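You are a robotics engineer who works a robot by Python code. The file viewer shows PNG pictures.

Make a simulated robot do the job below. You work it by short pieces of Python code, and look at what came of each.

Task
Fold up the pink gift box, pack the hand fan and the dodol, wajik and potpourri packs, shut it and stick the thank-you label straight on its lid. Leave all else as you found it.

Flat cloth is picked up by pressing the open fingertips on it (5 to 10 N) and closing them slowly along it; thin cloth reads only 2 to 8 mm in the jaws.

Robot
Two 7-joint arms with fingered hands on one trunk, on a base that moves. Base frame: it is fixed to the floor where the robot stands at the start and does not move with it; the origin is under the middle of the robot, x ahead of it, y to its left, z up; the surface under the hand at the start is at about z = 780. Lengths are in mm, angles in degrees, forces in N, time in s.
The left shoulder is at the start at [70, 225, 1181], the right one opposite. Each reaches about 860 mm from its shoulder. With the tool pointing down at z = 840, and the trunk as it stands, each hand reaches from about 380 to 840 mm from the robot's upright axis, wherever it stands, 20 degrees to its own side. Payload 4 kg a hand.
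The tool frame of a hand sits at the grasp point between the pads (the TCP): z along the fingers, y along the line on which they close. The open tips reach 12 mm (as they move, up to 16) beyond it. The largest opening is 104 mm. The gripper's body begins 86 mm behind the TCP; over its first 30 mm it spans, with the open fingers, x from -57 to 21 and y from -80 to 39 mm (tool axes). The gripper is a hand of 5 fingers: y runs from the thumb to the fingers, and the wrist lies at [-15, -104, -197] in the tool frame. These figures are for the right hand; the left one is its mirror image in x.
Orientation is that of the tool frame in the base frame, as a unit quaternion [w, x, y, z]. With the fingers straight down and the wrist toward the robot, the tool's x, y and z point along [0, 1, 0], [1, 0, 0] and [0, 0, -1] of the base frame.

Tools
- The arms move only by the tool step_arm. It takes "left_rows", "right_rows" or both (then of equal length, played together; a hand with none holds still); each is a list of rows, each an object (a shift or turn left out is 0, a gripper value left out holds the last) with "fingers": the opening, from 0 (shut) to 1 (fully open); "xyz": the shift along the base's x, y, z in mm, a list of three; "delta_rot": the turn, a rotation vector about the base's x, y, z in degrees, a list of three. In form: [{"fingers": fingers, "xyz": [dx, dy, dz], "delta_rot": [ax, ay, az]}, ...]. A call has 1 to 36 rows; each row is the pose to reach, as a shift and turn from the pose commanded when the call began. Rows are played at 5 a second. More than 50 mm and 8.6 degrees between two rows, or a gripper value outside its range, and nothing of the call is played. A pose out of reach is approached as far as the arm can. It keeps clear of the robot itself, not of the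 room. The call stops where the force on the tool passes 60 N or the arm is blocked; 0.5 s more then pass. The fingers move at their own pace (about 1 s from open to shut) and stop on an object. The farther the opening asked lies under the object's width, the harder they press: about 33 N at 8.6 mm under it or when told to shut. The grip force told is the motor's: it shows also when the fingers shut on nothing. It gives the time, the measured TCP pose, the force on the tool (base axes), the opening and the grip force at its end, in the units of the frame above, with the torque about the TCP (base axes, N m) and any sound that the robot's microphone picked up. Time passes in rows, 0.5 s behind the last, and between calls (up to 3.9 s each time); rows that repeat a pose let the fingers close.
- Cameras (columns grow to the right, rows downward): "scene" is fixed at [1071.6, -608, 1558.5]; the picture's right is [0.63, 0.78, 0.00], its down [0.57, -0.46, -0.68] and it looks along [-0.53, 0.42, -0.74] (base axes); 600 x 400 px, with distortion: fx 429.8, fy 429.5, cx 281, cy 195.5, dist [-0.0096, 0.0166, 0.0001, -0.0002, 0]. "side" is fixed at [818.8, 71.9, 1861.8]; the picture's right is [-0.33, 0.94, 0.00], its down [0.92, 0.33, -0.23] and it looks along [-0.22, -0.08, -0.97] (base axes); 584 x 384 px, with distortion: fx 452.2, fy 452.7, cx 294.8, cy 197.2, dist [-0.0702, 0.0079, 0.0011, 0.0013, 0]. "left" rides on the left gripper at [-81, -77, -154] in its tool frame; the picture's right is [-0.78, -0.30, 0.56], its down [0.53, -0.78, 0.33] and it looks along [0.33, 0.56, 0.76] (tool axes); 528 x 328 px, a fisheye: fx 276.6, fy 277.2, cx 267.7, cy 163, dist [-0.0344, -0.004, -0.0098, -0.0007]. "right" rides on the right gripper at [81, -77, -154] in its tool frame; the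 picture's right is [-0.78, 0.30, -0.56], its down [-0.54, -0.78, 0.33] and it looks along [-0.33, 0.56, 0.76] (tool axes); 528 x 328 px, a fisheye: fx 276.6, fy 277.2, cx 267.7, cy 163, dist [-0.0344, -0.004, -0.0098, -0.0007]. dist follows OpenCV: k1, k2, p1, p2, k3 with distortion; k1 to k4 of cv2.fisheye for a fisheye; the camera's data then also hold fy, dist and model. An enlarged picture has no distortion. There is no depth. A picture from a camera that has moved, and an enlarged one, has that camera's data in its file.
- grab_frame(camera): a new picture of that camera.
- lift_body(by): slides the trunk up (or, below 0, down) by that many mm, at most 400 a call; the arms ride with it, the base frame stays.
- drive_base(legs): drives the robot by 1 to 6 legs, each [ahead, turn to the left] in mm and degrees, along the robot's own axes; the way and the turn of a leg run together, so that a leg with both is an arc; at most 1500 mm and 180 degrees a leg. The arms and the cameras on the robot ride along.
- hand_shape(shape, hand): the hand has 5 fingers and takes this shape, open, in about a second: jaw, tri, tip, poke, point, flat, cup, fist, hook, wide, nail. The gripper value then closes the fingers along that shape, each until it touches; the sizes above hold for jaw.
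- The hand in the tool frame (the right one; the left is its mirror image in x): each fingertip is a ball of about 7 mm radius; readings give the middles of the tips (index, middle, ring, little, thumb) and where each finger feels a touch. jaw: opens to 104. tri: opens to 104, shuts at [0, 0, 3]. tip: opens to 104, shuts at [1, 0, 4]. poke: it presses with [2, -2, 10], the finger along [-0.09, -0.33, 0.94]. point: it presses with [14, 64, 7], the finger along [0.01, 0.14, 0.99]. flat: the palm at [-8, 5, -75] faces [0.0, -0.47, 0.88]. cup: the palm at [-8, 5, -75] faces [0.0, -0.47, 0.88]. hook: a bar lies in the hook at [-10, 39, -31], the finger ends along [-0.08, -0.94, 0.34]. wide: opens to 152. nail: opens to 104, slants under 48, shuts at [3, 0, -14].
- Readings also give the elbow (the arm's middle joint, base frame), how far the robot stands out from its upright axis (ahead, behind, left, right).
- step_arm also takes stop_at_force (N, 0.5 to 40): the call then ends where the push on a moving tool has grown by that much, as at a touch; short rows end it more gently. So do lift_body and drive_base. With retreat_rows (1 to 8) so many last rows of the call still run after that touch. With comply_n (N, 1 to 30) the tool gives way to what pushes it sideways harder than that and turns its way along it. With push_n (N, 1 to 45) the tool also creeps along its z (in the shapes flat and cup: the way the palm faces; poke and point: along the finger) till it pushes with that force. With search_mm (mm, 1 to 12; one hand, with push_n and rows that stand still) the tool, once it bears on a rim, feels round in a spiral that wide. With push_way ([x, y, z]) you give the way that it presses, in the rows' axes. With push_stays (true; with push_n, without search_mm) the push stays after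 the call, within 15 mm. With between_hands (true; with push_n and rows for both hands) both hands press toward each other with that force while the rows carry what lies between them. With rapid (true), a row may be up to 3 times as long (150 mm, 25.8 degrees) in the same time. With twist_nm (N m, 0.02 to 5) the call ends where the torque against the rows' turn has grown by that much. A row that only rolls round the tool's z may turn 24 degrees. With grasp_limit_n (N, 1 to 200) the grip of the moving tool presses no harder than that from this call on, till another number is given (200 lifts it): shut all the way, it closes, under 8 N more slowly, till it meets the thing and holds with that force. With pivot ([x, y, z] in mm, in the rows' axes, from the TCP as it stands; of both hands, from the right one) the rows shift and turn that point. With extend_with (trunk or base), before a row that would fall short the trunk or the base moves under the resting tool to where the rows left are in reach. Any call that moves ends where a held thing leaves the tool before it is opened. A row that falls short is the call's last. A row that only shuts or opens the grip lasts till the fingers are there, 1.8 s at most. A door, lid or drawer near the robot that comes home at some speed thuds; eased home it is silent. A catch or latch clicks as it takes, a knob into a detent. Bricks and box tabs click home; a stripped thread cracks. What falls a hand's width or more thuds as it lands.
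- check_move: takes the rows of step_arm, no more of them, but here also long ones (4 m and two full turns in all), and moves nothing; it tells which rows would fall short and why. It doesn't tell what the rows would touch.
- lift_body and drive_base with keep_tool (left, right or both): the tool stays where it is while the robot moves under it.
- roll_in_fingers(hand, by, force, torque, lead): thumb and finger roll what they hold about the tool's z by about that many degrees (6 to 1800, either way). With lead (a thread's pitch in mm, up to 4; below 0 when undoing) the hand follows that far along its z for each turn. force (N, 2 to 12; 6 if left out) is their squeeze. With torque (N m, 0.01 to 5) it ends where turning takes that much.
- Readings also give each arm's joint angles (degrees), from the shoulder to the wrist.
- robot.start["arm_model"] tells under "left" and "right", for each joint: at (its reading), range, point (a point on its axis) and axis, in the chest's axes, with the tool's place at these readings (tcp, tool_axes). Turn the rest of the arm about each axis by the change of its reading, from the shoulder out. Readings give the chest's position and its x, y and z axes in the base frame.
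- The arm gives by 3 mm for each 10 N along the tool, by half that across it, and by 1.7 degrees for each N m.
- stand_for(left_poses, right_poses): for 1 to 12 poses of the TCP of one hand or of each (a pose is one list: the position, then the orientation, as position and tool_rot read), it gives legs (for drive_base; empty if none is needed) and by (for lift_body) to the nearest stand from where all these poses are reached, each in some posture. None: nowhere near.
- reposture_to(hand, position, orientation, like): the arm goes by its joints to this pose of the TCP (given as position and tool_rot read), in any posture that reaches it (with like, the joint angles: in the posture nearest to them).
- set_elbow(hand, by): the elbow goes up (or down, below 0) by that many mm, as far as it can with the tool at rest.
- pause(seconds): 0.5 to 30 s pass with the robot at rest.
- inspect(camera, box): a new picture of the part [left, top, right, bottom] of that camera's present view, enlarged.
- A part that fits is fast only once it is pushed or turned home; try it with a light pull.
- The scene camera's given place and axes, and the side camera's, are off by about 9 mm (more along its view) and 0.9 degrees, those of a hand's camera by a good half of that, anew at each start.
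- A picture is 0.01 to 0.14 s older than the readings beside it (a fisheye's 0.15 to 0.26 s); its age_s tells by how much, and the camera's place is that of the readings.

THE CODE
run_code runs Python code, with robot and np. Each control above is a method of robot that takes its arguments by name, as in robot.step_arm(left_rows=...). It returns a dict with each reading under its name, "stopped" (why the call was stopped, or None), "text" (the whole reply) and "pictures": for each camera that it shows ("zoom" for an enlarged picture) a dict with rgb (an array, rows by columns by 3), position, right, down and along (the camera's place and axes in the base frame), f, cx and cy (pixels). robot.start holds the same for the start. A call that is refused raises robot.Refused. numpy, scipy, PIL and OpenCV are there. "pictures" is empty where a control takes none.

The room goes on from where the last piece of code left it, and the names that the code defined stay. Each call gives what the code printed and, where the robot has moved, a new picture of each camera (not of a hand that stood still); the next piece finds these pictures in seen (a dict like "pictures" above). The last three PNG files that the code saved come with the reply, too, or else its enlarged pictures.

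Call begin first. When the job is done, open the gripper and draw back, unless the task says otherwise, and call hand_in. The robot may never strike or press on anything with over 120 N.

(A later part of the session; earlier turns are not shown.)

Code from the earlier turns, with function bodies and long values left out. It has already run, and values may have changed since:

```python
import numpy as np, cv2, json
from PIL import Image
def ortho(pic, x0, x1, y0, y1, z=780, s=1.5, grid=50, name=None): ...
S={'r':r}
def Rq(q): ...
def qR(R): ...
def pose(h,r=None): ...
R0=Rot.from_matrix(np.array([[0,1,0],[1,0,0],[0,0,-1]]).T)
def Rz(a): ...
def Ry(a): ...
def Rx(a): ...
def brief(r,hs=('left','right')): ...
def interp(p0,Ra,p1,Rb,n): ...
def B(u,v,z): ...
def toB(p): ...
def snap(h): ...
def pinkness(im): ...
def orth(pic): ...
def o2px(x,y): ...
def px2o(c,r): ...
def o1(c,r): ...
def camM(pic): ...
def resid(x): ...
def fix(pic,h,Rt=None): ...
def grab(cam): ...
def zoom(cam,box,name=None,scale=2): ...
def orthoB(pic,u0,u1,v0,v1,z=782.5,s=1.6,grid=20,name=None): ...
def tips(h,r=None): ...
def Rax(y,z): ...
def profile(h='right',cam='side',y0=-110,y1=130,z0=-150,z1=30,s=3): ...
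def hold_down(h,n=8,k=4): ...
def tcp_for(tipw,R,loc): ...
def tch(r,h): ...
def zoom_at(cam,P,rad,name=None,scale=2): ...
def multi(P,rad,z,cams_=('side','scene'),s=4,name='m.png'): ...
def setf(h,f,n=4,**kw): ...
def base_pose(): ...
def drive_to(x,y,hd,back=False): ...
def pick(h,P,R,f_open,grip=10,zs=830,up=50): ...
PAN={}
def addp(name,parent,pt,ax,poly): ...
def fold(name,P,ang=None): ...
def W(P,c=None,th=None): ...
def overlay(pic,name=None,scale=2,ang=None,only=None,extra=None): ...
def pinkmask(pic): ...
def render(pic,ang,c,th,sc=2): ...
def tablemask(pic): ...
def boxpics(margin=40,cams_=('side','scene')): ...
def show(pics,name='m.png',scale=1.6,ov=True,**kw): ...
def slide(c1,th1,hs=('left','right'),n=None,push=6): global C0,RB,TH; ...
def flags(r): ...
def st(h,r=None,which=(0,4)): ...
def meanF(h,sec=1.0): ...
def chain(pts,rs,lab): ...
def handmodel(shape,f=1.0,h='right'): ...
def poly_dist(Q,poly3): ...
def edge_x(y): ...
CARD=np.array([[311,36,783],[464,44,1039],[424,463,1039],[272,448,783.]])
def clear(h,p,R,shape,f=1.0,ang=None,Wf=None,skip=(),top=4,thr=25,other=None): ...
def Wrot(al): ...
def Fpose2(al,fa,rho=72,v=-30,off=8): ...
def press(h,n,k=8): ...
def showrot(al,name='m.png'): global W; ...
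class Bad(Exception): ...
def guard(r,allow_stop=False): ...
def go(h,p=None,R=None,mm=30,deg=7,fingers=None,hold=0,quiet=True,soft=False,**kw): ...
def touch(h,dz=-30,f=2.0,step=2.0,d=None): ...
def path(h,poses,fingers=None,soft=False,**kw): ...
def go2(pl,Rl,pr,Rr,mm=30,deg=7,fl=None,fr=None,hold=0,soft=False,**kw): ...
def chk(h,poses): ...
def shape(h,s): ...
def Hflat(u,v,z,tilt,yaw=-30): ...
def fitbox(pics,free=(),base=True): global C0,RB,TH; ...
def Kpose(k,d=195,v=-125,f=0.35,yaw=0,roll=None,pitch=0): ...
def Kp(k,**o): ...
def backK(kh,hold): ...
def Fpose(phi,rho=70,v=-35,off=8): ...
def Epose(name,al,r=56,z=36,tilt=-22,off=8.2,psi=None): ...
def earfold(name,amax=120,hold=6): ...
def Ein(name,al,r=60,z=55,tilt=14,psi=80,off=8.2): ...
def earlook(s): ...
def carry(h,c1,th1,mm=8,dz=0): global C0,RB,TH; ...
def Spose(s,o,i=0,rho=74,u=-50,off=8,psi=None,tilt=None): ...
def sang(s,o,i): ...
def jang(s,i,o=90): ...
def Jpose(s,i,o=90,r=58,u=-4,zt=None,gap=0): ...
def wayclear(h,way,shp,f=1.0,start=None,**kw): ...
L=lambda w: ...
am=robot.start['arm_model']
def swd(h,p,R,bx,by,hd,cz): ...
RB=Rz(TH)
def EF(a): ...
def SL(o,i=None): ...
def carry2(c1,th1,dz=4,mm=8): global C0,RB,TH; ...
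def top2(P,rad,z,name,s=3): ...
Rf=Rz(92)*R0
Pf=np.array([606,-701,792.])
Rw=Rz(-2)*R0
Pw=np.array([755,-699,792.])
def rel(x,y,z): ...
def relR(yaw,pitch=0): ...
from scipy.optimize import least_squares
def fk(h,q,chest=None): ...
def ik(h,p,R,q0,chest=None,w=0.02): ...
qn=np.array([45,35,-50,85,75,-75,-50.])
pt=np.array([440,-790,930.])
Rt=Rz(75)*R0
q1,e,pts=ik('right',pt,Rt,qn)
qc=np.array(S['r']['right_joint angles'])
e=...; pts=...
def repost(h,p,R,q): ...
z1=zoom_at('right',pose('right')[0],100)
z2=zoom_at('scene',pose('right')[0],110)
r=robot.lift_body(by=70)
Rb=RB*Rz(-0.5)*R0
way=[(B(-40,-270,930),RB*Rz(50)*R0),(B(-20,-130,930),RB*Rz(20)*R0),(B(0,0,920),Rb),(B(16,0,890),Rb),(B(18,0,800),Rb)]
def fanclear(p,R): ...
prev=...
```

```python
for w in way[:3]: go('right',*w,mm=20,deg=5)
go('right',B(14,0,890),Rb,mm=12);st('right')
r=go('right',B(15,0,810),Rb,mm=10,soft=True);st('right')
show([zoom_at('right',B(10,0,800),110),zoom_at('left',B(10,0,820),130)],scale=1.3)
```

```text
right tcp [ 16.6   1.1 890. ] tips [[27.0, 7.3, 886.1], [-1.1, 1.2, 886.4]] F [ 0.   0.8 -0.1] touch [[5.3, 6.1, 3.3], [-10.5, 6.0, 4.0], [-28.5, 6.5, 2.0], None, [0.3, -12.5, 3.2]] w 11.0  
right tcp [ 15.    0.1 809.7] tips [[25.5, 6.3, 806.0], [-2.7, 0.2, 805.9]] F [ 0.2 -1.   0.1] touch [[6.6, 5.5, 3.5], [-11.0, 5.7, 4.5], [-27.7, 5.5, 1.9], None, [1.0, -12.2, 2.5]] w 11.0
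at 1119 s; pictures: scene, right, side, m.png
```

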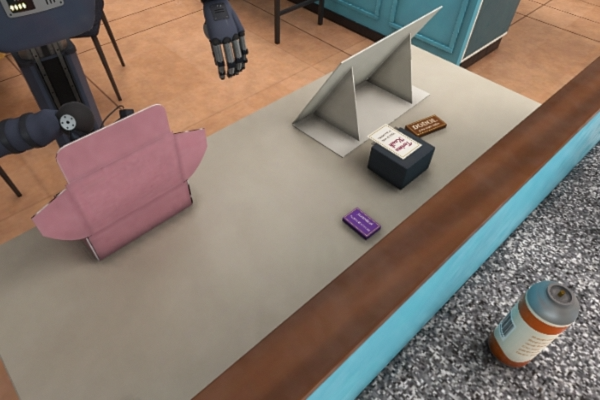

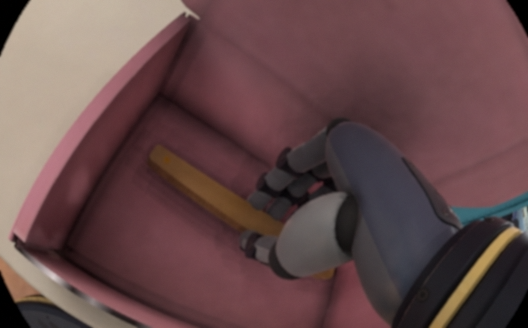

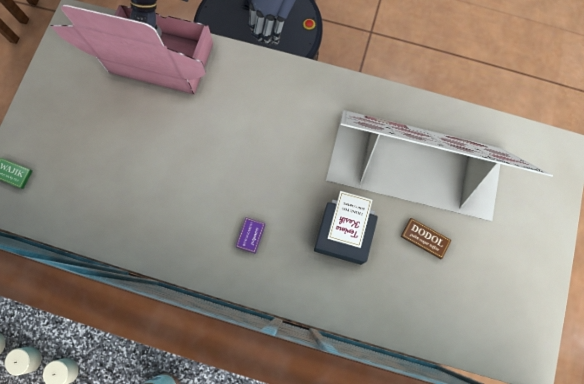

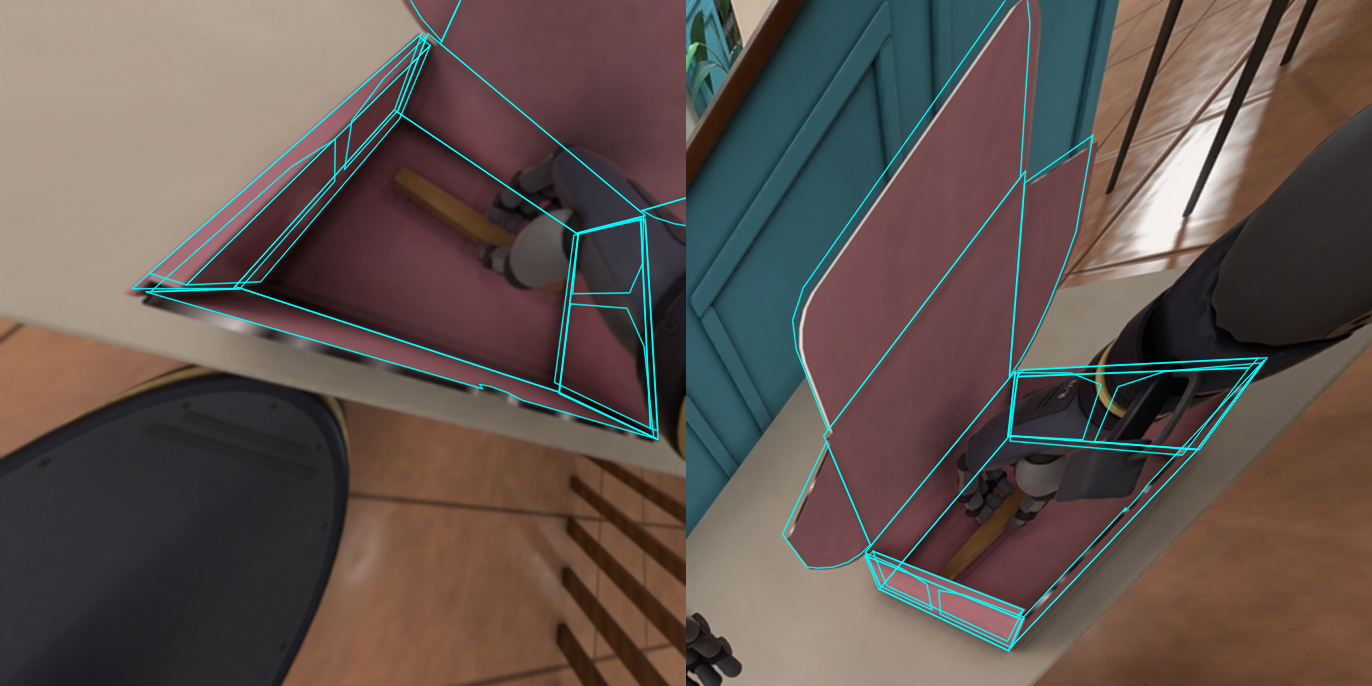

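```python
touch('right',-20,1.5,1.0);st('right');zt=pose('right')[0][2]
r=robot.step_arm(right_rows=[{'xyz':[0,0,1],'fingers':f} for f in(0.2,0.26,0.3,0.3)]);S['r']=r;st('right')
p,R=pose('right');go('right',p+RB.apply([-2,0,30]),R,mm=8)
Rp=RB*Ry(-6)*R0
go('right',B(-19,4,825),Rp,mm=10,fingers=0.0,hold=2,grasp_limit_n=8)
print(clear('right',B(-19,4,797),Rp,'jaw',0),clear('right',B(30,4,797),Rp,'jaw',0))
zr=zoom_at('right',B(10,0,790),100);Image.fromarray(orthoB(zr,-80,80,-125,125,z=795,s=3,grid=20)).save('m.png')
```

```text
right tcp [ 15.3  -0.2 796.2] tips [[25.8, 6.0, 792.5], [-2.4, -0.1, 792.4]] F [-0.4  0.5  1. ] touch [[6.4, 5.9, 3.4], [-10.2, 6.0, 3.4], [-27.3, 5.3, 2.4], None, [-0.2, -11.1, 2.6]] w 11.1 stopped in row 16 (right hand): the force on the tool change 
right tcp [ 14.4   1.1 796.8] tips [[37.8, 6.8, 792.5], [-9.4, 1.3, 793.7]] F [-0.4 -0.1  0.4] touch None w 32.0  
[(2, 'base', 'thT'), (4, 'F', 'th0'), (5, 'table', 'thT')] [(2, 'base', 'thT'), (5, 'table', 'thT'), (6, 'K', 'mi1'), (13, 'lid', 'mi0')]
at 1127 s; pictures: scene, right, side, m.png
```

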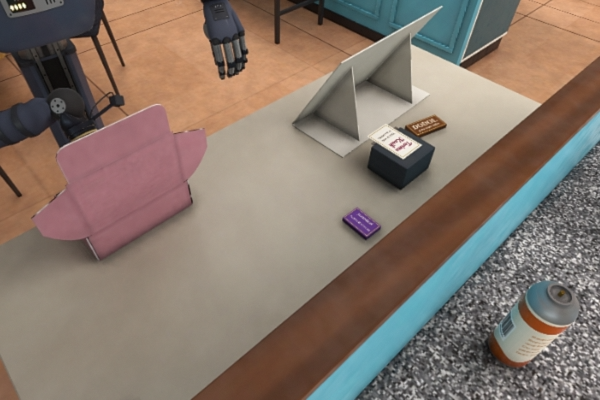

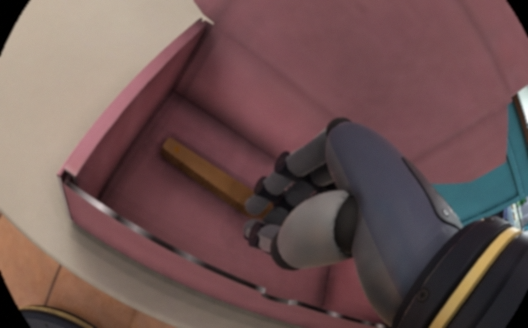

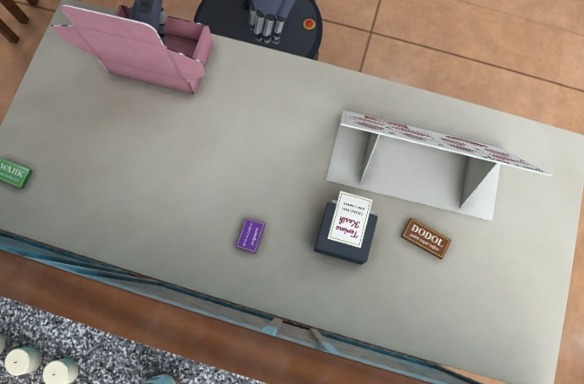

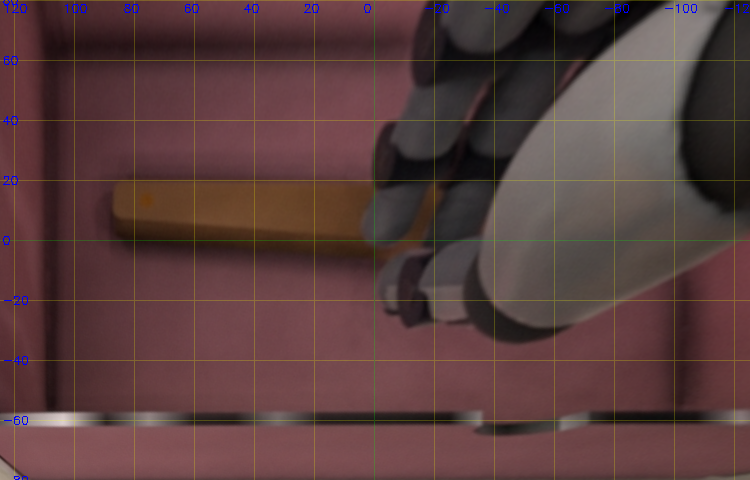

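```python
go('right',B(-18,4,799),Rp,mm=3,stop_at_force=2,soft=True);st('right')
go('right',B(31,4,798.5),Rp,mm=4,stop_at_force=2.5,soft=True);st('right')
p,R=pose('right');go('right',p+RB.apply([-14,0,3]),R,mm=6);go('right',B(-5,0,900),RB*R0,mm=15);go('right',B(-40,-60,940),RB*Rz(10)*R0,mm=20)
zr=zoom_at('right',B(10,0,790),120);Image.fromarray(orthoB(zr,-80,80,-125,125,z=795,s=3,grid=20)).save('m.png')
```

```text
right tcp [-18.9   3.6 796.1] tips [[-14.8, 9.4, 792.4], [-23.2, 3.2, 793.3]] F [-0.3 -0.1 -0.6] touch None w 0.1  
right tcp [ 31.    5.1 798.8] tips [[35.1, 10.9, 795.1], [26.8, 4.7, 796.0]] F [0.1 0.1 0.4] touch None w 0.1
at 1136 s; pictures: scene, right, side, m.png
```

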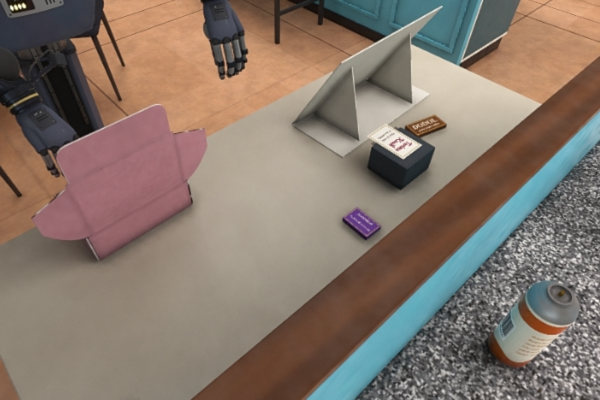

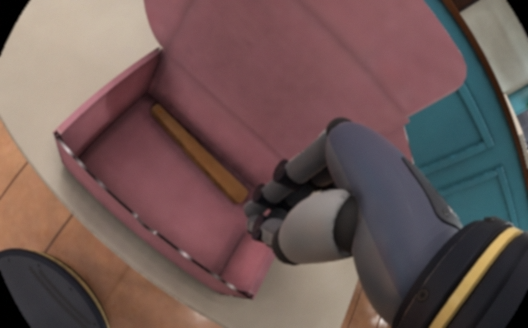

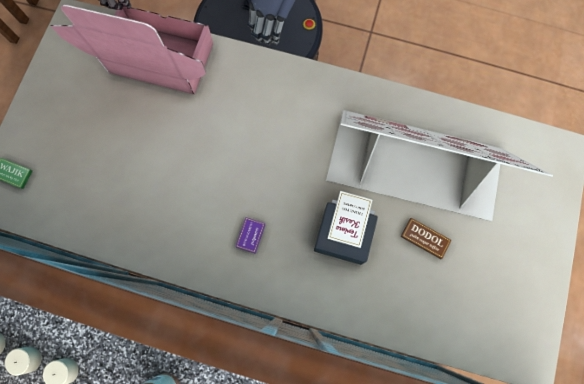

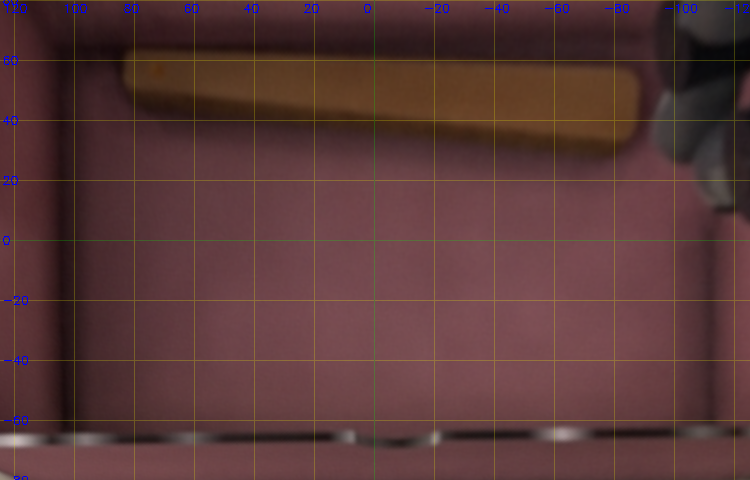

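```python
go('right',B(-10,-200,925),RB*Rz(10)*R0,mm=25,fingers=0.75);go('right',B(20,-315,900),Rz(5)*R0,mm=25);go('right',B(150,-315,900),Rz(0)*R0,mm=25);brief(S['r'],('right',))
r=robot.drive_base(legs=[[175,0]]);S['r']=r;print(r['stopped'],base_pose())
r=robot.lift_body(by=-70,keep_tool='right');S['r']=r;brief(r)
print(chk('right',[(Pw+[0,0,80],Rw),(Pw,Rw)]))
```

```text
t 1141.1 stopped=None
 right p=[497.5, -772.9, 900.4] q=[0.0, 0.707, 0.707, -0.002] F=[0.0, -0.5, 0.2] M=[-0.03, -0.02, 0.03] w=79.9 gf=0.1
   j=[47.4, 36.6, -35.2, 74.4, 41.1, -66.5, 15.3] el=[93.0, -849.5, 1048.0]
  * right joints allow a turn about the tool's z of: [110.0, -70.0]
None (array([   8.9, -432.4]), np.float64(-2.2867170284769083))
t 1144.8 stopped=None
 left p=[471.4, -167.5, 959.8] q=[0.0, 0.805, 0.594, 0.003] F=[-0.1, -0.3, 0.6] M=[0.02, 0.01, -0.03] w=40.5 gf=0.0
   j=[33.6, 72.1, -25.2, 131.4, 64.1, -76.1, 33.9] el=[178.0, 99.8, 1068.7]
 right p=[676.0, -777.2, 901.1] q=[-0.001, 0.705, 0.709, -0.001] F=[0.2, 0.6, -0.8] M=[-0.02, -0.02, -0.02] w=79.9 gf=0.0
   j=[53.1, 37.8, -33.9, 78.0, 43.2, -74.9, 15.8] el=[284.6, -861.5, 1002.8]
every row is in reach
at 1145 s; pictures: scene, right, left, side
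```

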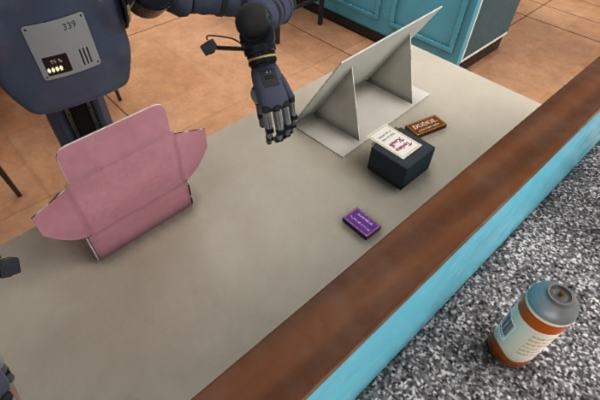

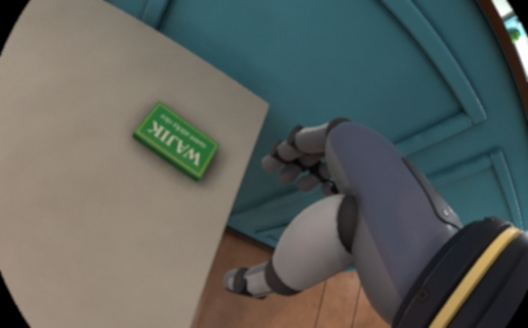

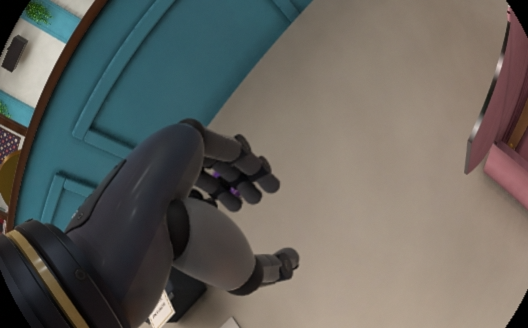

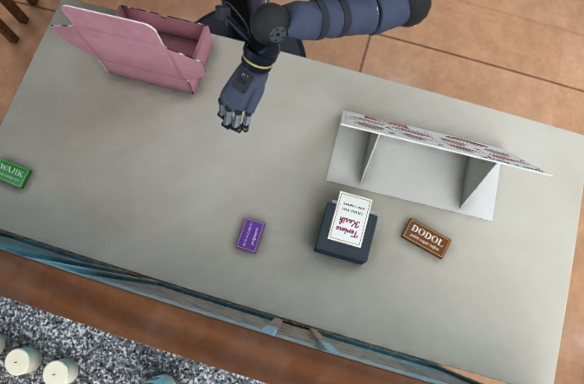

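```python
ok=pick('right',Pw,Rw,0.7,grip=10,up=40)
brief(S['r'],('right',))
z1=zoom_at('right',pose('right')[0],70);p,R=pose('right')
Image.fromarray(np.hstack([ortho(z1,p[0]-70,p[0]+70,p[1]-70,p[1]+70,z=p[2],s=4,grid=20)])).save('m.png');print(p)
```

```text
right tcp [ 408.9 -254.7  792.8] tips [[452.3, -252.6, 788.7], [364.9, -250.2, 789.3]] F [-0.6 -0.3  0.6] touch [None, [-9.7, 44.2, 11.6], None, None, None] w 73.6 stopped in row 12 (right hand): the force on the tool change 
right tcp [ 409.1 -254.4  792.3] tips [[438.0, -250.9, 788.2], [375.5, -249.6, 788.5]] F [1.2 0.9 0.7] touch [[6.3, 22.5, 4.0], [-10.9, 22.7, 4.4], [-27.7, 22.5, 1.2], None, [0.4, -28.7, 2.8]] w 45.4  
right tcp [ 410.8 -254.6  833. ] tips [[439.7, -251.0, 828.9], [376.1, -251.2, 829.6]] F [ 0.7  0.6 -0.4] touch [[6.0, 22.9, 3.9], [-10.8, 23.3, 3.7], [-26.9, 22.9, -0.1], None, [0.7, -28.3, 2.3]] w 45.4  
t 1155.7 stopped=None
 right p=[756.0, -697.8, 833.0] q=[-0.002, 0.718, 0.696, 0.002] F=[0.7, 0.6, -0.4] M=[-0.01, 0.0, -0.01] w=45.4 gf=10.0
   j=[59.2, 19.1, -38.7, 51.4, 32.9, -62.2, 16.5] el=[347.0, -766.5, 1000.3]
  * right_touch: [[6.0, 22.9, 3.9], [-10.8, 23.3, 3.7], [-26.9, 22.9, -0.1], -, [0.7, -28.3, 2.3]]
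  * right joints allow a turn about the tool's z of: [60.0, -40.0]
[ 756.  -697.8  833. ]
at 1156 s; pictures: scene, right, side, m.png
```

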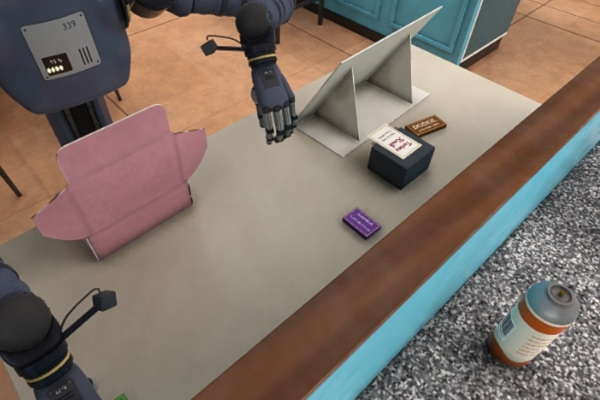

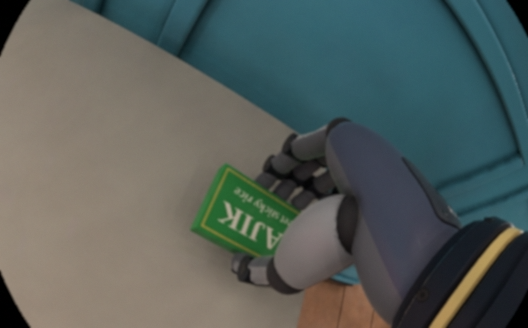

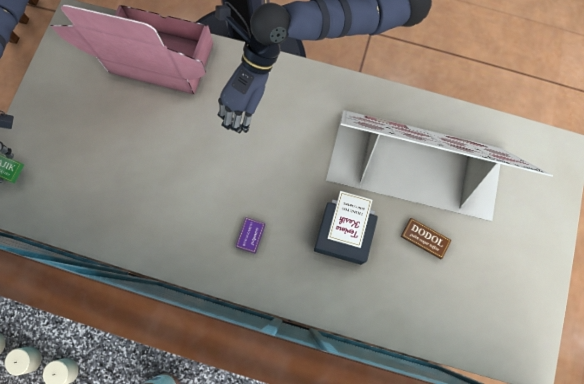

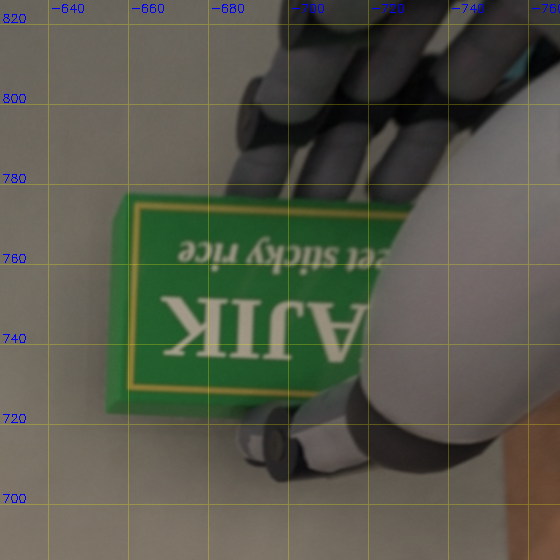

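```python
go('right',[720,-785,890],Rw,mm=15)
r=robot.drive_base(legs=[[-175,0]]);S['r']=r;print(r['stopped'],base_pose(),flags(r))
r=robot.lift_body(by=70,keep_tool='right');S['r']=r
Rb=RB*R0
way=[(B(20,-315,900),Rb),(B(-15,-230,925),RB*Rz(8)*R0),(B(-15,-100,925),Rb),(B(-9,-44,905),Rb),(B(-9,-44,800),Rb)]
wayclear('right',way,'jaw',0.6);print(chk('right',way))
for w in way[:4]: go('right',*w,mm=20,deg=5)
r=go('right',B(-9,-44,812),Rb,mm=10,soft=True);st('right')
zr=zoom_at('right',B(0,-20,790),110);Image.fromarray(orthoB(zr,-80,80,-125,125,z=795,s=3,grid=20)).save('m.png')
```

```text
None (array([-163.6, -424.1]), np.float64(-2.338240491678638)) []
  [  20. -315.  900.] (62, 'dR', 'camT')
  [ -15. -230.  925.] (56, 'dR', 'mi1')
  [ -15. -100.  925.] (35, 'dR', 'mi1')
  [ -9. -44. 905.] (28, 'lid', 'mi1')
  [ -9. -44. 800.] (5, 'base', 'miT')
every row is in reach
right tcp [ -9.5 -48.  812. ] tips [[17.0, -42.7, 807.9], [-44.9, -48.0, 808.1]] F [-0.1  0.5 -0.7] touch [[6.2, 23.2, 2.8], [-11.1, 21.8, 2.9], [-27.0, 22.5, 0.4], None, [-0.2, -29.0, 2.7]] w 45.1
at 1171 s; pictures: scene, right, left, side, m.png
```

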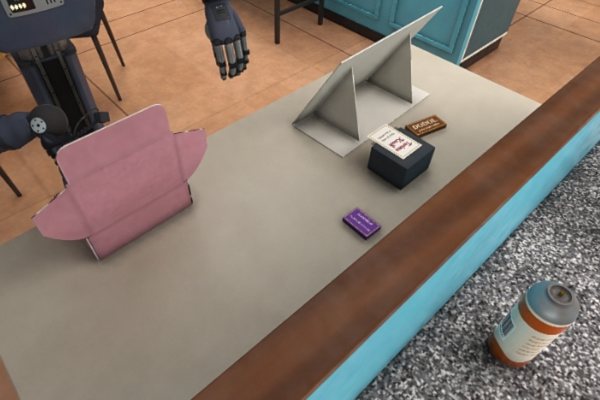

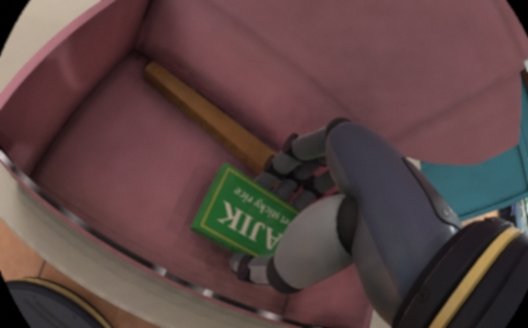

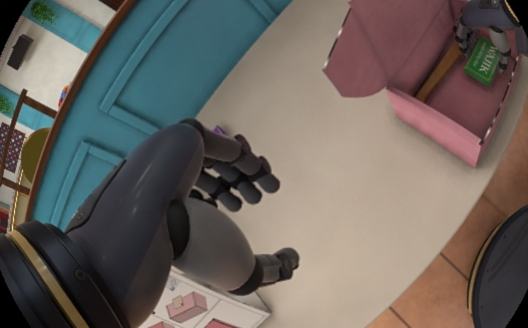

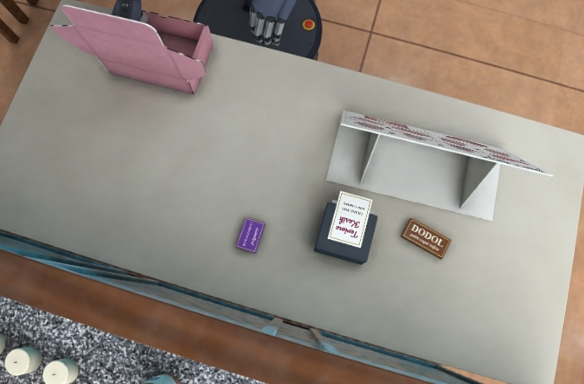

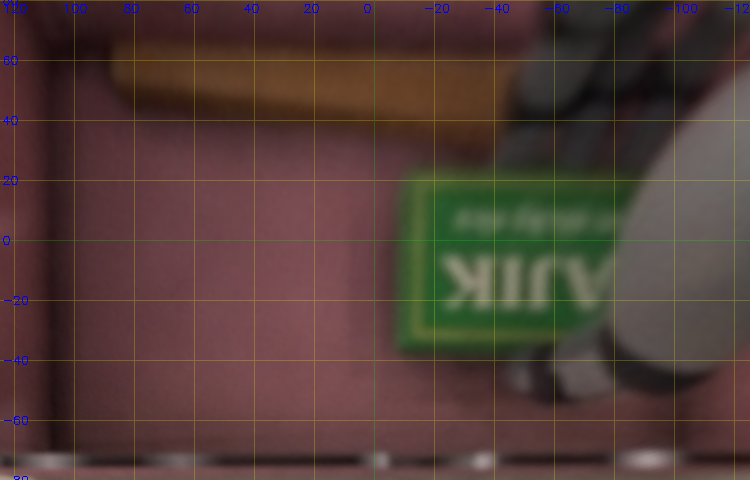

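```python
go('right',B(-8,-44,806),Rb,mm=4)
touch('right',-16,1.5,1.0);st('right')
r=robot.step_arm(right_rows=[{'xyz':[-1,0,1],'fingers':f} for f in(0.5,0.56,0.6,0.6)]);S['r']=r;st('right')
p,R=pose('right');go('right',p+[0,0,25],R,mm=8);go('right',B(-12,-44,910),Rb,mm=15);go('right',B(-30,-90,940),Rb,mm=20)
zr=zoom_at('right',B(0,0,790),120);Image.fromarray(orthoB(zr,-80,80,-125,125,z=795,s=3,grid=20)).save('m.png')
zp=multi([705,-75,793],70,793,s=4,name='a.png')
```

```text
right tcp [ -8.1 -41.5 796.7] tips [[18.4, -36.1, 792.4], [-43.5, -41.5, 793.0]] F [ 0.4 -0.8  0.8] touch [[6.2, 22.4, 4.2], [-10.9, 23.1, 3.6], [-26.4, 22.1, 0.1], None, [0.2, -28.6, 2.9]] w 45.1 stopped in row 13 (right hand): the force on the tool change 
right tcp [ -9.2 -42.8 796.7] tips [[28.9, -36.4, 791.7], [-48.8, -42.5, 793.6]] F [ 0.1 -0.1 -0.9] touch None w 61.5
at 1180 s; pictures: scene, right, side, m.png, a.png
```

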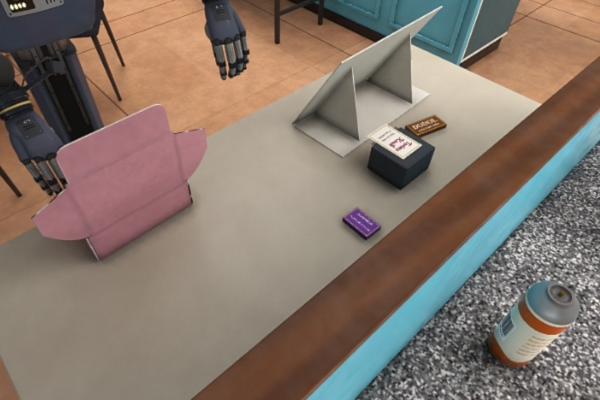

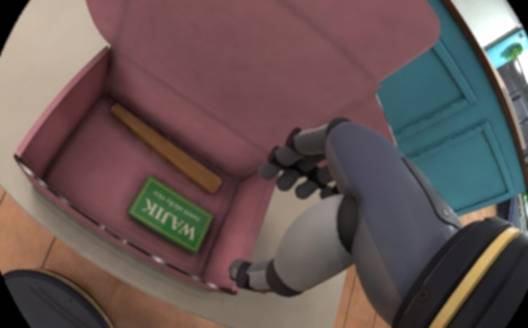

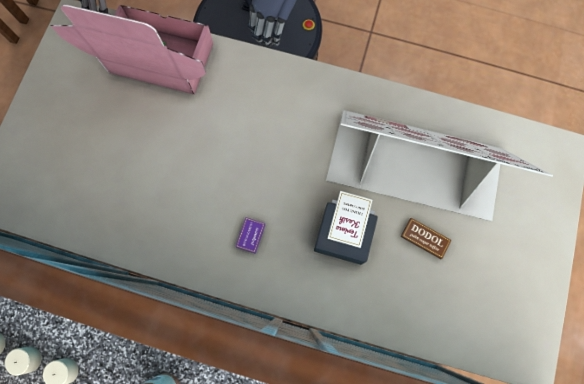

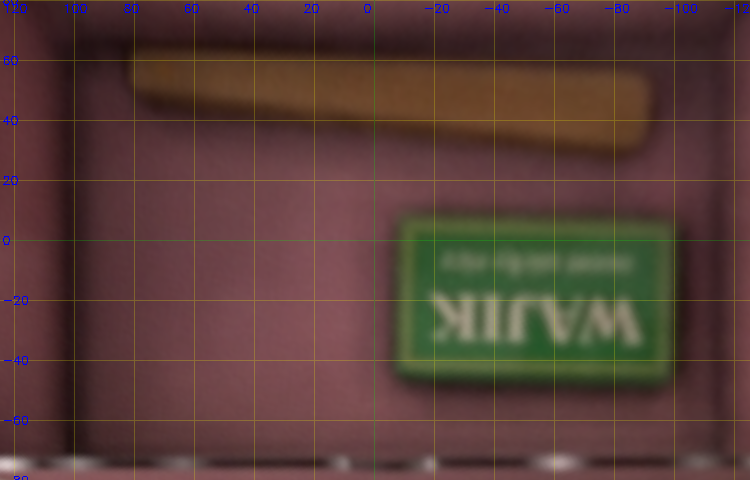

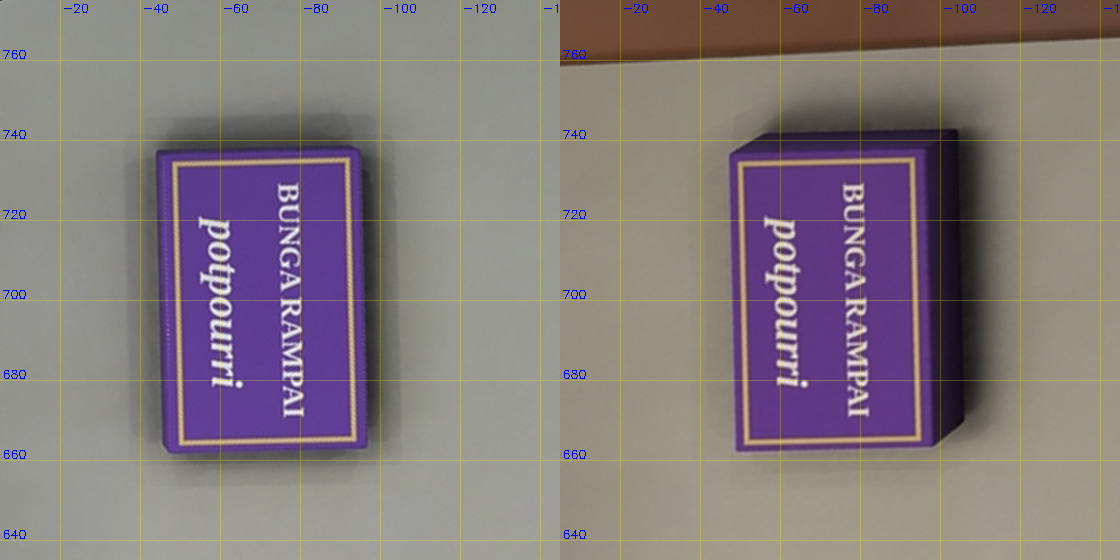

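```python
print(CARD)
SUP=[]
def armclear(h,q=None,chest=None,top=3):
    q=S['r'][h+'_joint angles'] if q is None else q
    p,R,pts=fk(h,q,chest);out=[]
    segs={'upper':(pts[1],pts[3],56),'fore':(pts[3],pts[5],48)}
    for n,(a,b,rad) in segs.items():
        Q=a+(b-a)*np.linspace(0,1,14)[:,None]
        obs={'card':CARD,**{'sup%d'%i:s for i,s in enumerate(SUP)},**{k:W(fold(k,PAN[k]['poly'])) for k in('lid','tuck','dL','dR','F')}}
        for k,poly in obs.items(): out.append((int(poly_dist(Q,poly).min()-rad),k,n))
    return sorted(out)[:top]
go('right',B(-10,-200,935),RB*Rz(10)*R0,mm=25);go('right',B(20,-315,920),Rz(5)*R0,mm=25);go('right',B(60,-315,920),Rz(0)*R0,mm=25)
go('left',[330,-160,960],Rz(0)*R0,mm=25,fingers=0.92);brief(S['r'])
r=robot.drive_base(legs=[[0,-10],[178,0],[0,10]]) if False else None
Pp=np.array([700,-74,792.]);Rp=Rz(1.5)*R0
for bx,by,hd in((9,-432,-2.3),(9,-470,-2.3),(9,-450,-8)):
    ch=(np.array([bx,by,1160.]),Rz(hd).as_matrix())
    q,e,pts=ik('left',Pp,Rp,np.array([59,25,-38,55,33,-62,16.]),ch);print(q.round(0),round(e,1),pts[3].round(0),armclear('left',q,ch))
```

```text
[[ 311.   36.  783.]
 [ 464.   44. 1039.]
 [ 424.  463. 1039.]
 [ 272.  448.  783.]]
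t 1185.1 stopped=None
 left p=[331.7, -162.2, 957.1] q=[0.0, 0.707, 0.707, -0.001] F=[0.7, -0.2, -0.3] M=[0.01, 0.0, -0.01] w=95.1 gf=0.1
   j=[30.0, 61.3, -32.8, 126.4, 41.8, -80.7, 49.9] el=[23.6, 76.7, 1085.2]
 right p=[405.8, -778.9, 920.8] q=[0.002, 0.704, 0.71, -0.001] F=[1.1, 0.7, -0.2] M=[0.03, 0.0, 0.03] w=61.5 gf=0.1
   j=[31.3, 47.2, -24.7, 100.0, 41.6, -73.5, 22.3] el=[20.8, -894.0, 1033.9]
  * left joints allow a turn about the tool's z of: [220.0, -110.0]
[ 43.  39. -33.  67.  41. -58.  14.] 0.0 [288. -19. 979.] [(31, 'card', 'fore'), (78, 'card', 'upper'), (194, 'dL', 'fore')]
[ 44.  41. -31.  63.  45. -56.   8.] 0.0 [285. -48. 986.] [(48, 'card', 'fore'), (97, 'card', 'upper'), (178, 'dL', 'fore')]
[ 36.  49. -28.  71.  45. -56.  15.] 0.0 [288. -18. 988.] [(32, 'card', 'fore'), (81, 'card', 'upper'), (194, 'dL', 'fore')]
at 1185 s; pictures: scene, right, left, side
```

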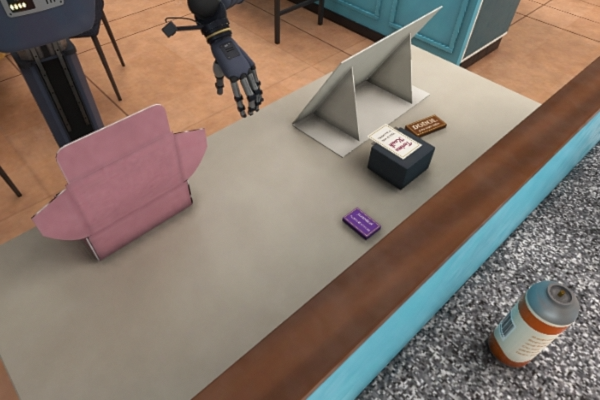

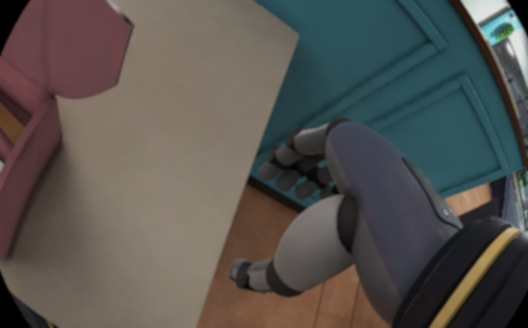

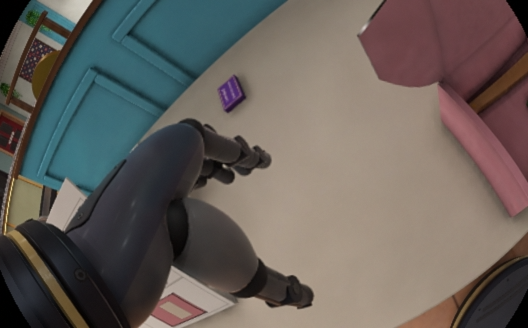

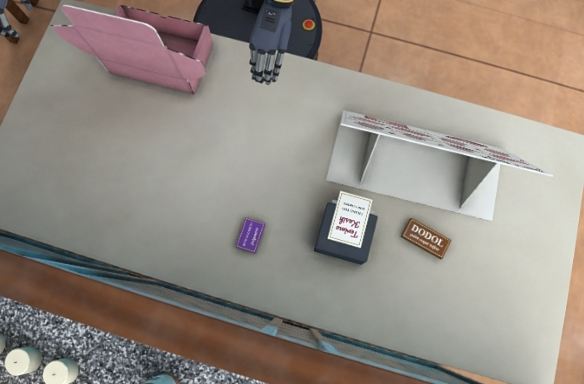

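```python
go('left',[490,-150,920],Rp,mm=25);go('right',[470,-790,920],Rz(0)*R0,mm=25);print(armclear('left'))
r=robot.drive_base(legs=[[0,-13],[175,0],[0,13]],keep_tool='both');S['r']=r;print(r['stopped'],base_pose(),flags(r))
r=robot.lift_body(by=-50,keep_tool='both');S['r']=r;brief(r);print(armclear('left'))
for w in([580,-130,890],[650,-105,870],[700,-76,860]):
    go('left',w,Rp,mm=20);print(w,S['r']['left_elbow'],armclear('left'))
    if armclear('left')[0][0]<25: break
```

```text
[(149, 'dL', 'fore'), (165, 'card', 'fore'), (179, 'tuck', 'fore')]
None (array([   3.4, -469.1]), np.float64(-2.705326624419593)) []
t 1197.8 stopped=None
 left p=[492.3, -155.6, 922.9] q=[0.001, 0.701, 0.713, -0.001] F=[0.7, 0.1, 0.0] M=[0.01, -0.01, -0.03] w=95.1 gf=0.0
   j=[22.7, 72.5, -24.8, 126.2, 49.4, -72.8, 48.1] el=[155.4, 61.0, 1077.6]
 right p=[467.3, -796.1, 920.9] q=[-0.002, 0.711, 0.703, 0.0] F=[0.9, -0.2, -0.5] M=[0.03, 0.0, -0.01] w=61.5 gf=0.0
   j=[19.8, 58.8, -16.5, 126.4, 46.0, -82.3, 37.3] el=[125.2, -981.7, 1012.0]
[(144, 'dL', 'fore'), (155, 'card', 'fore'), (174, 'tuck', 'fore')]
[580, -130, 890] [205.9, 24.1, 1029.1] [(91, 'card', 'fore'), (157, 'dL', 'fore'), (161, 'card', 'upper')]
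[650, -105, 870] [250.2, -5.8, 1016.4] [(61, 'card', 'fore'), (122, 'card', 'upper'), (180, 'dL', 'fore')]
[700, -76, 860] [287.0, -36.7, 1021.5] [(47, 'card', 'fore'), (105, 'card', 'upper'), (190, 'dL', 'fore')]
at 1202 s; pictures: scene, right, left, side
```

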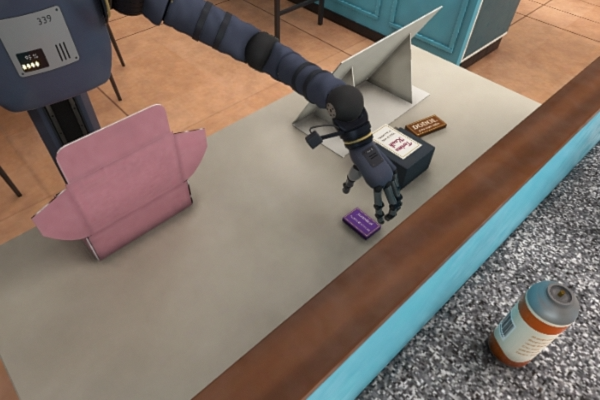

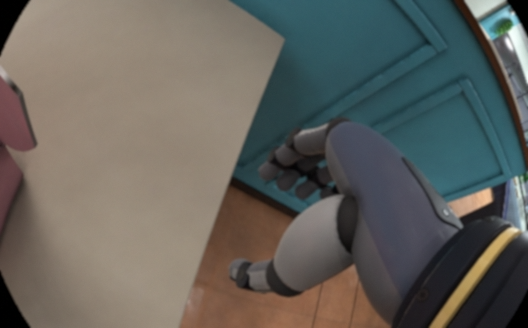

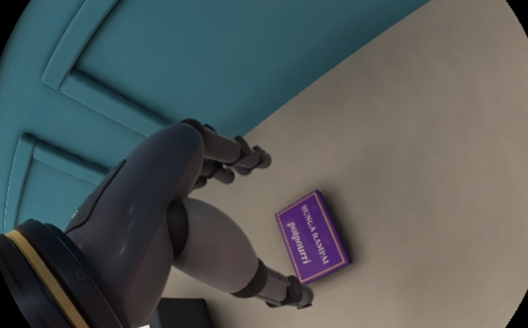

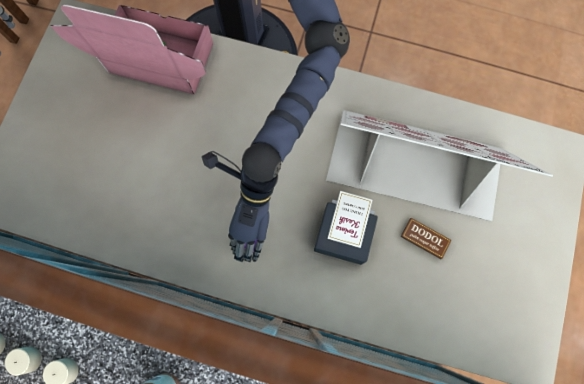

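```python
ok=pick('left',[701,-75,792],Rp,0.92,grip=8,zs=822,up=45)
print(armclear('left'))
z1=zoom_at('left',pose('left')[0],70);p,R=pose('left')
Image.fromarray(np.hstack([ortho(z1,p[0]-70,p[0]+70,p[1]-70,p[1]+70,z=p[2],s=4,grid=20)])).save('m.png');print(p)
```

```text
left tcp [394.7 371.5 791.6] tips [[447.8, 364.3, 787.9], [339.0, 373.4, 788.3]] F [-0.5  0.8  0.3] touch [None, [7.3, 57.0, 11.8], None, None, None] w 94.7 stopped in row 14 (left hand): the force on the tool changed 
left tcp [396.  370.1 792.3] tips [[444.7, 362.8, 787.0], [357.2, 369.7, 789.4]] F [-0.6 -0.2  0.5] touch [[-6.9, 42.3, 0.3], [10.9, 41.0, 4.7], [27.3, 39.8, 0.6], None, [-1.1, -34.1, 3.0]] w 76.6  
left tcp [393.6 370.5 837.4] tips [[442.3, 363.2, 832.1], [354.8, 370.0, 834.5]] F [ 0.5 -0.3  0.8] touch [[-6.8, 41.7, 1.5], [10.5, 39.9, 3.4], [27.1, 39.2, 0.6], None, [0.2, -33.2, 2.6]] w 76.6  
[(48, 'card', 'fore'), (104, 'card', 'upper'), (184, 'dL', 'fore')]
[701.2 -74.9 837.4]
at 1212 s; pictures: scene, left, side, m.png
```

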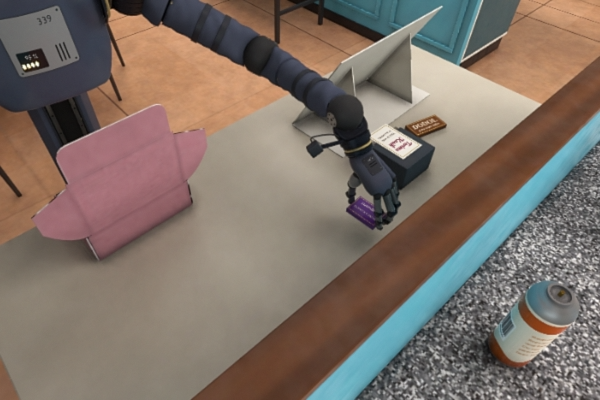

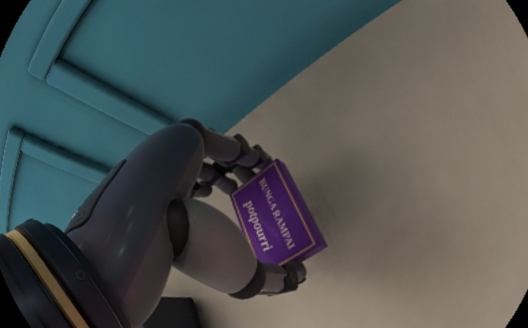

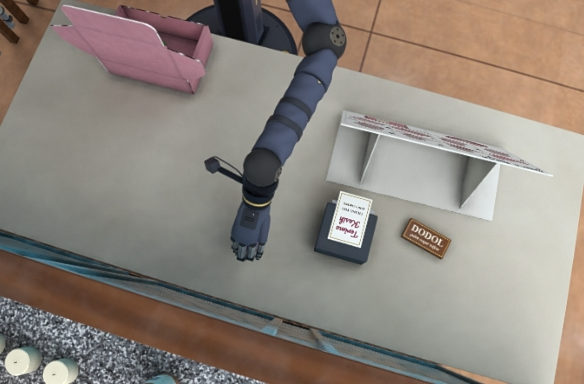

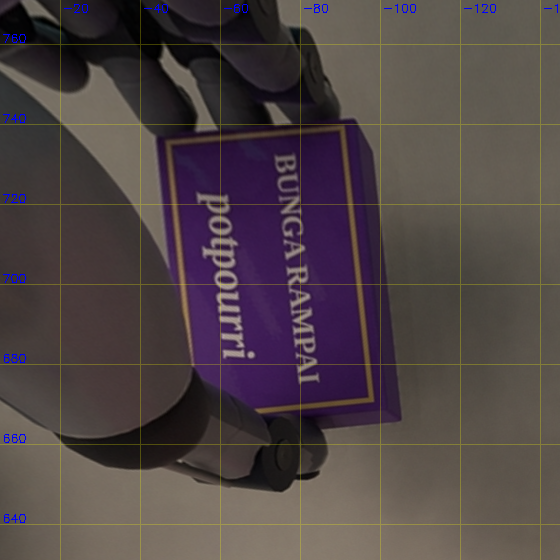

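```python
go('left',[650,-105,875],Rp,mm=15);go('left',[560,-140,910],Rp,mm=20)
r=robot.drive_base(legs=[[-175,0]]);S['r']=r;print(r['stopped'],base_pose(),flags(r))
r=robot.lift_body(by=60,keep_tool='left');S['r']=r;brief(r)
Rb=RB*Rz(-3)*R0
way=[(B(-15,260,930),Rb),(B(-15,120,930),Rb),(B(-9,42,905),Rb),(B(-8,42,800),Rb)]
wayclear('left',way,'jaw',0.82);print(chk('left',way))
```

```text
None (array([-164.4, -461.7]), np.float64(-3.187139633202217)) []
t 1218.8 stopped=None
 left p=[398.3, -138.1, 906.9] q=[-0.001, 0.701, 0.714, 0.0] F=[0.1, 0.4, -0.4] M=[0.02, -0.04, -0.02] w=74.8 gf=8.5
   j=[24.7, 58.1, -28.7, 107.2, 41.0, -67.6, 37.0] el=[27.5, 28.9, 1070.8]
 right p=[298.4, -790.5, 979.2] q=[-0.002, 0.714, 0.7, -0.001] F=[0.0, -0.7, -0.4] M=[0.0, 0.01, 0.0] w=62.1 gf=0.0
   j=[19.9, 58.8, -16.7, 126.4, 45.9, -82.2, 37.5] el=[-43.3, -974.4, 1070.1]
  * left_touch: [[-6.5, 41.8, -0.1], [11.0, 40.6, 3.2], [27.2, 38.8, 0.8], -, [-0.5, -33.9, 3.4]]
  [-15. 260. 930.] (75, 'dL', 'ixT')
  [-15. 120. 930.] (31, 'dL', 'mi1')
  [ -9.  42. 905.] (23, 'lid', 'mi1')
  [ -8.  42. 800.] (5, 'base', 'miT')
every row is in reach
at 1219 s; pictures: scene, right, left, side
```

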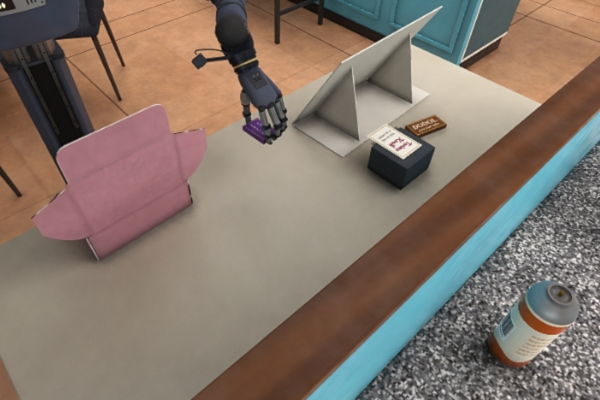

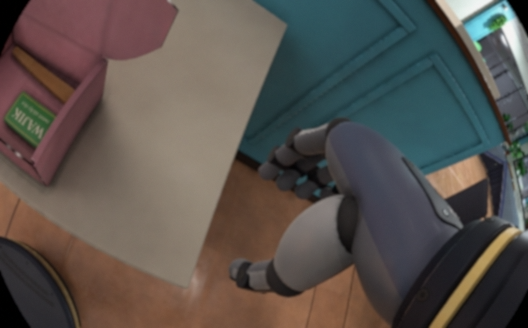

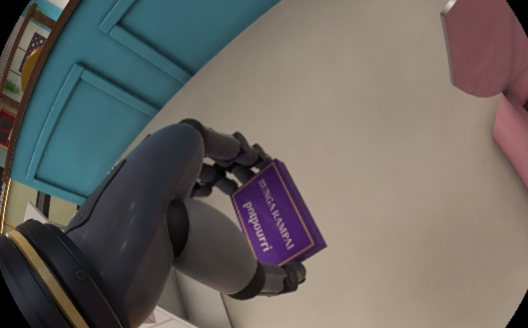

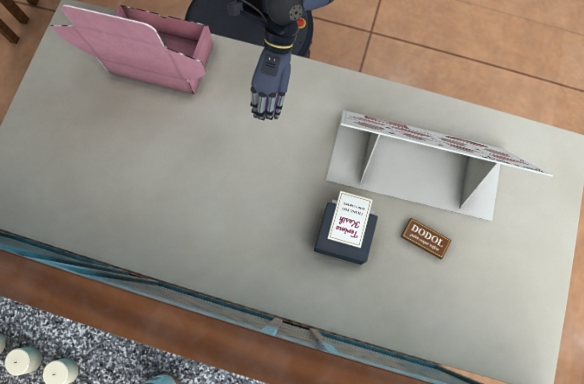

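```python
for w in way[:2]: go('left',*w,mm=20,deg=5)
go('left',B(-12,38,905),Rb,mm=15);r=go('left',B(-13,38,814),Rb,mm=10,soft=True);st('left')
show([zoom_at('left',B(0,20,800),100),zoom_at('right',B(0,20,800),110)],scale=1.3,ov=False)
```

```text
left tcp [-15.3  39.9 814.9] tips [[32.5, 30.7, 808.8], [-53.8, 41.3, 812.5]] F [-1.2 -0.2  0. ] touch [[-7.3, 42.0, 0.8], [10.9, 41.2, 4.4], [27.2, 39.0, 1.2], None, [0.6, -33.0, 3.3]] w 74.2
at 1227 s; pictures: scene, left, side, m.png
```

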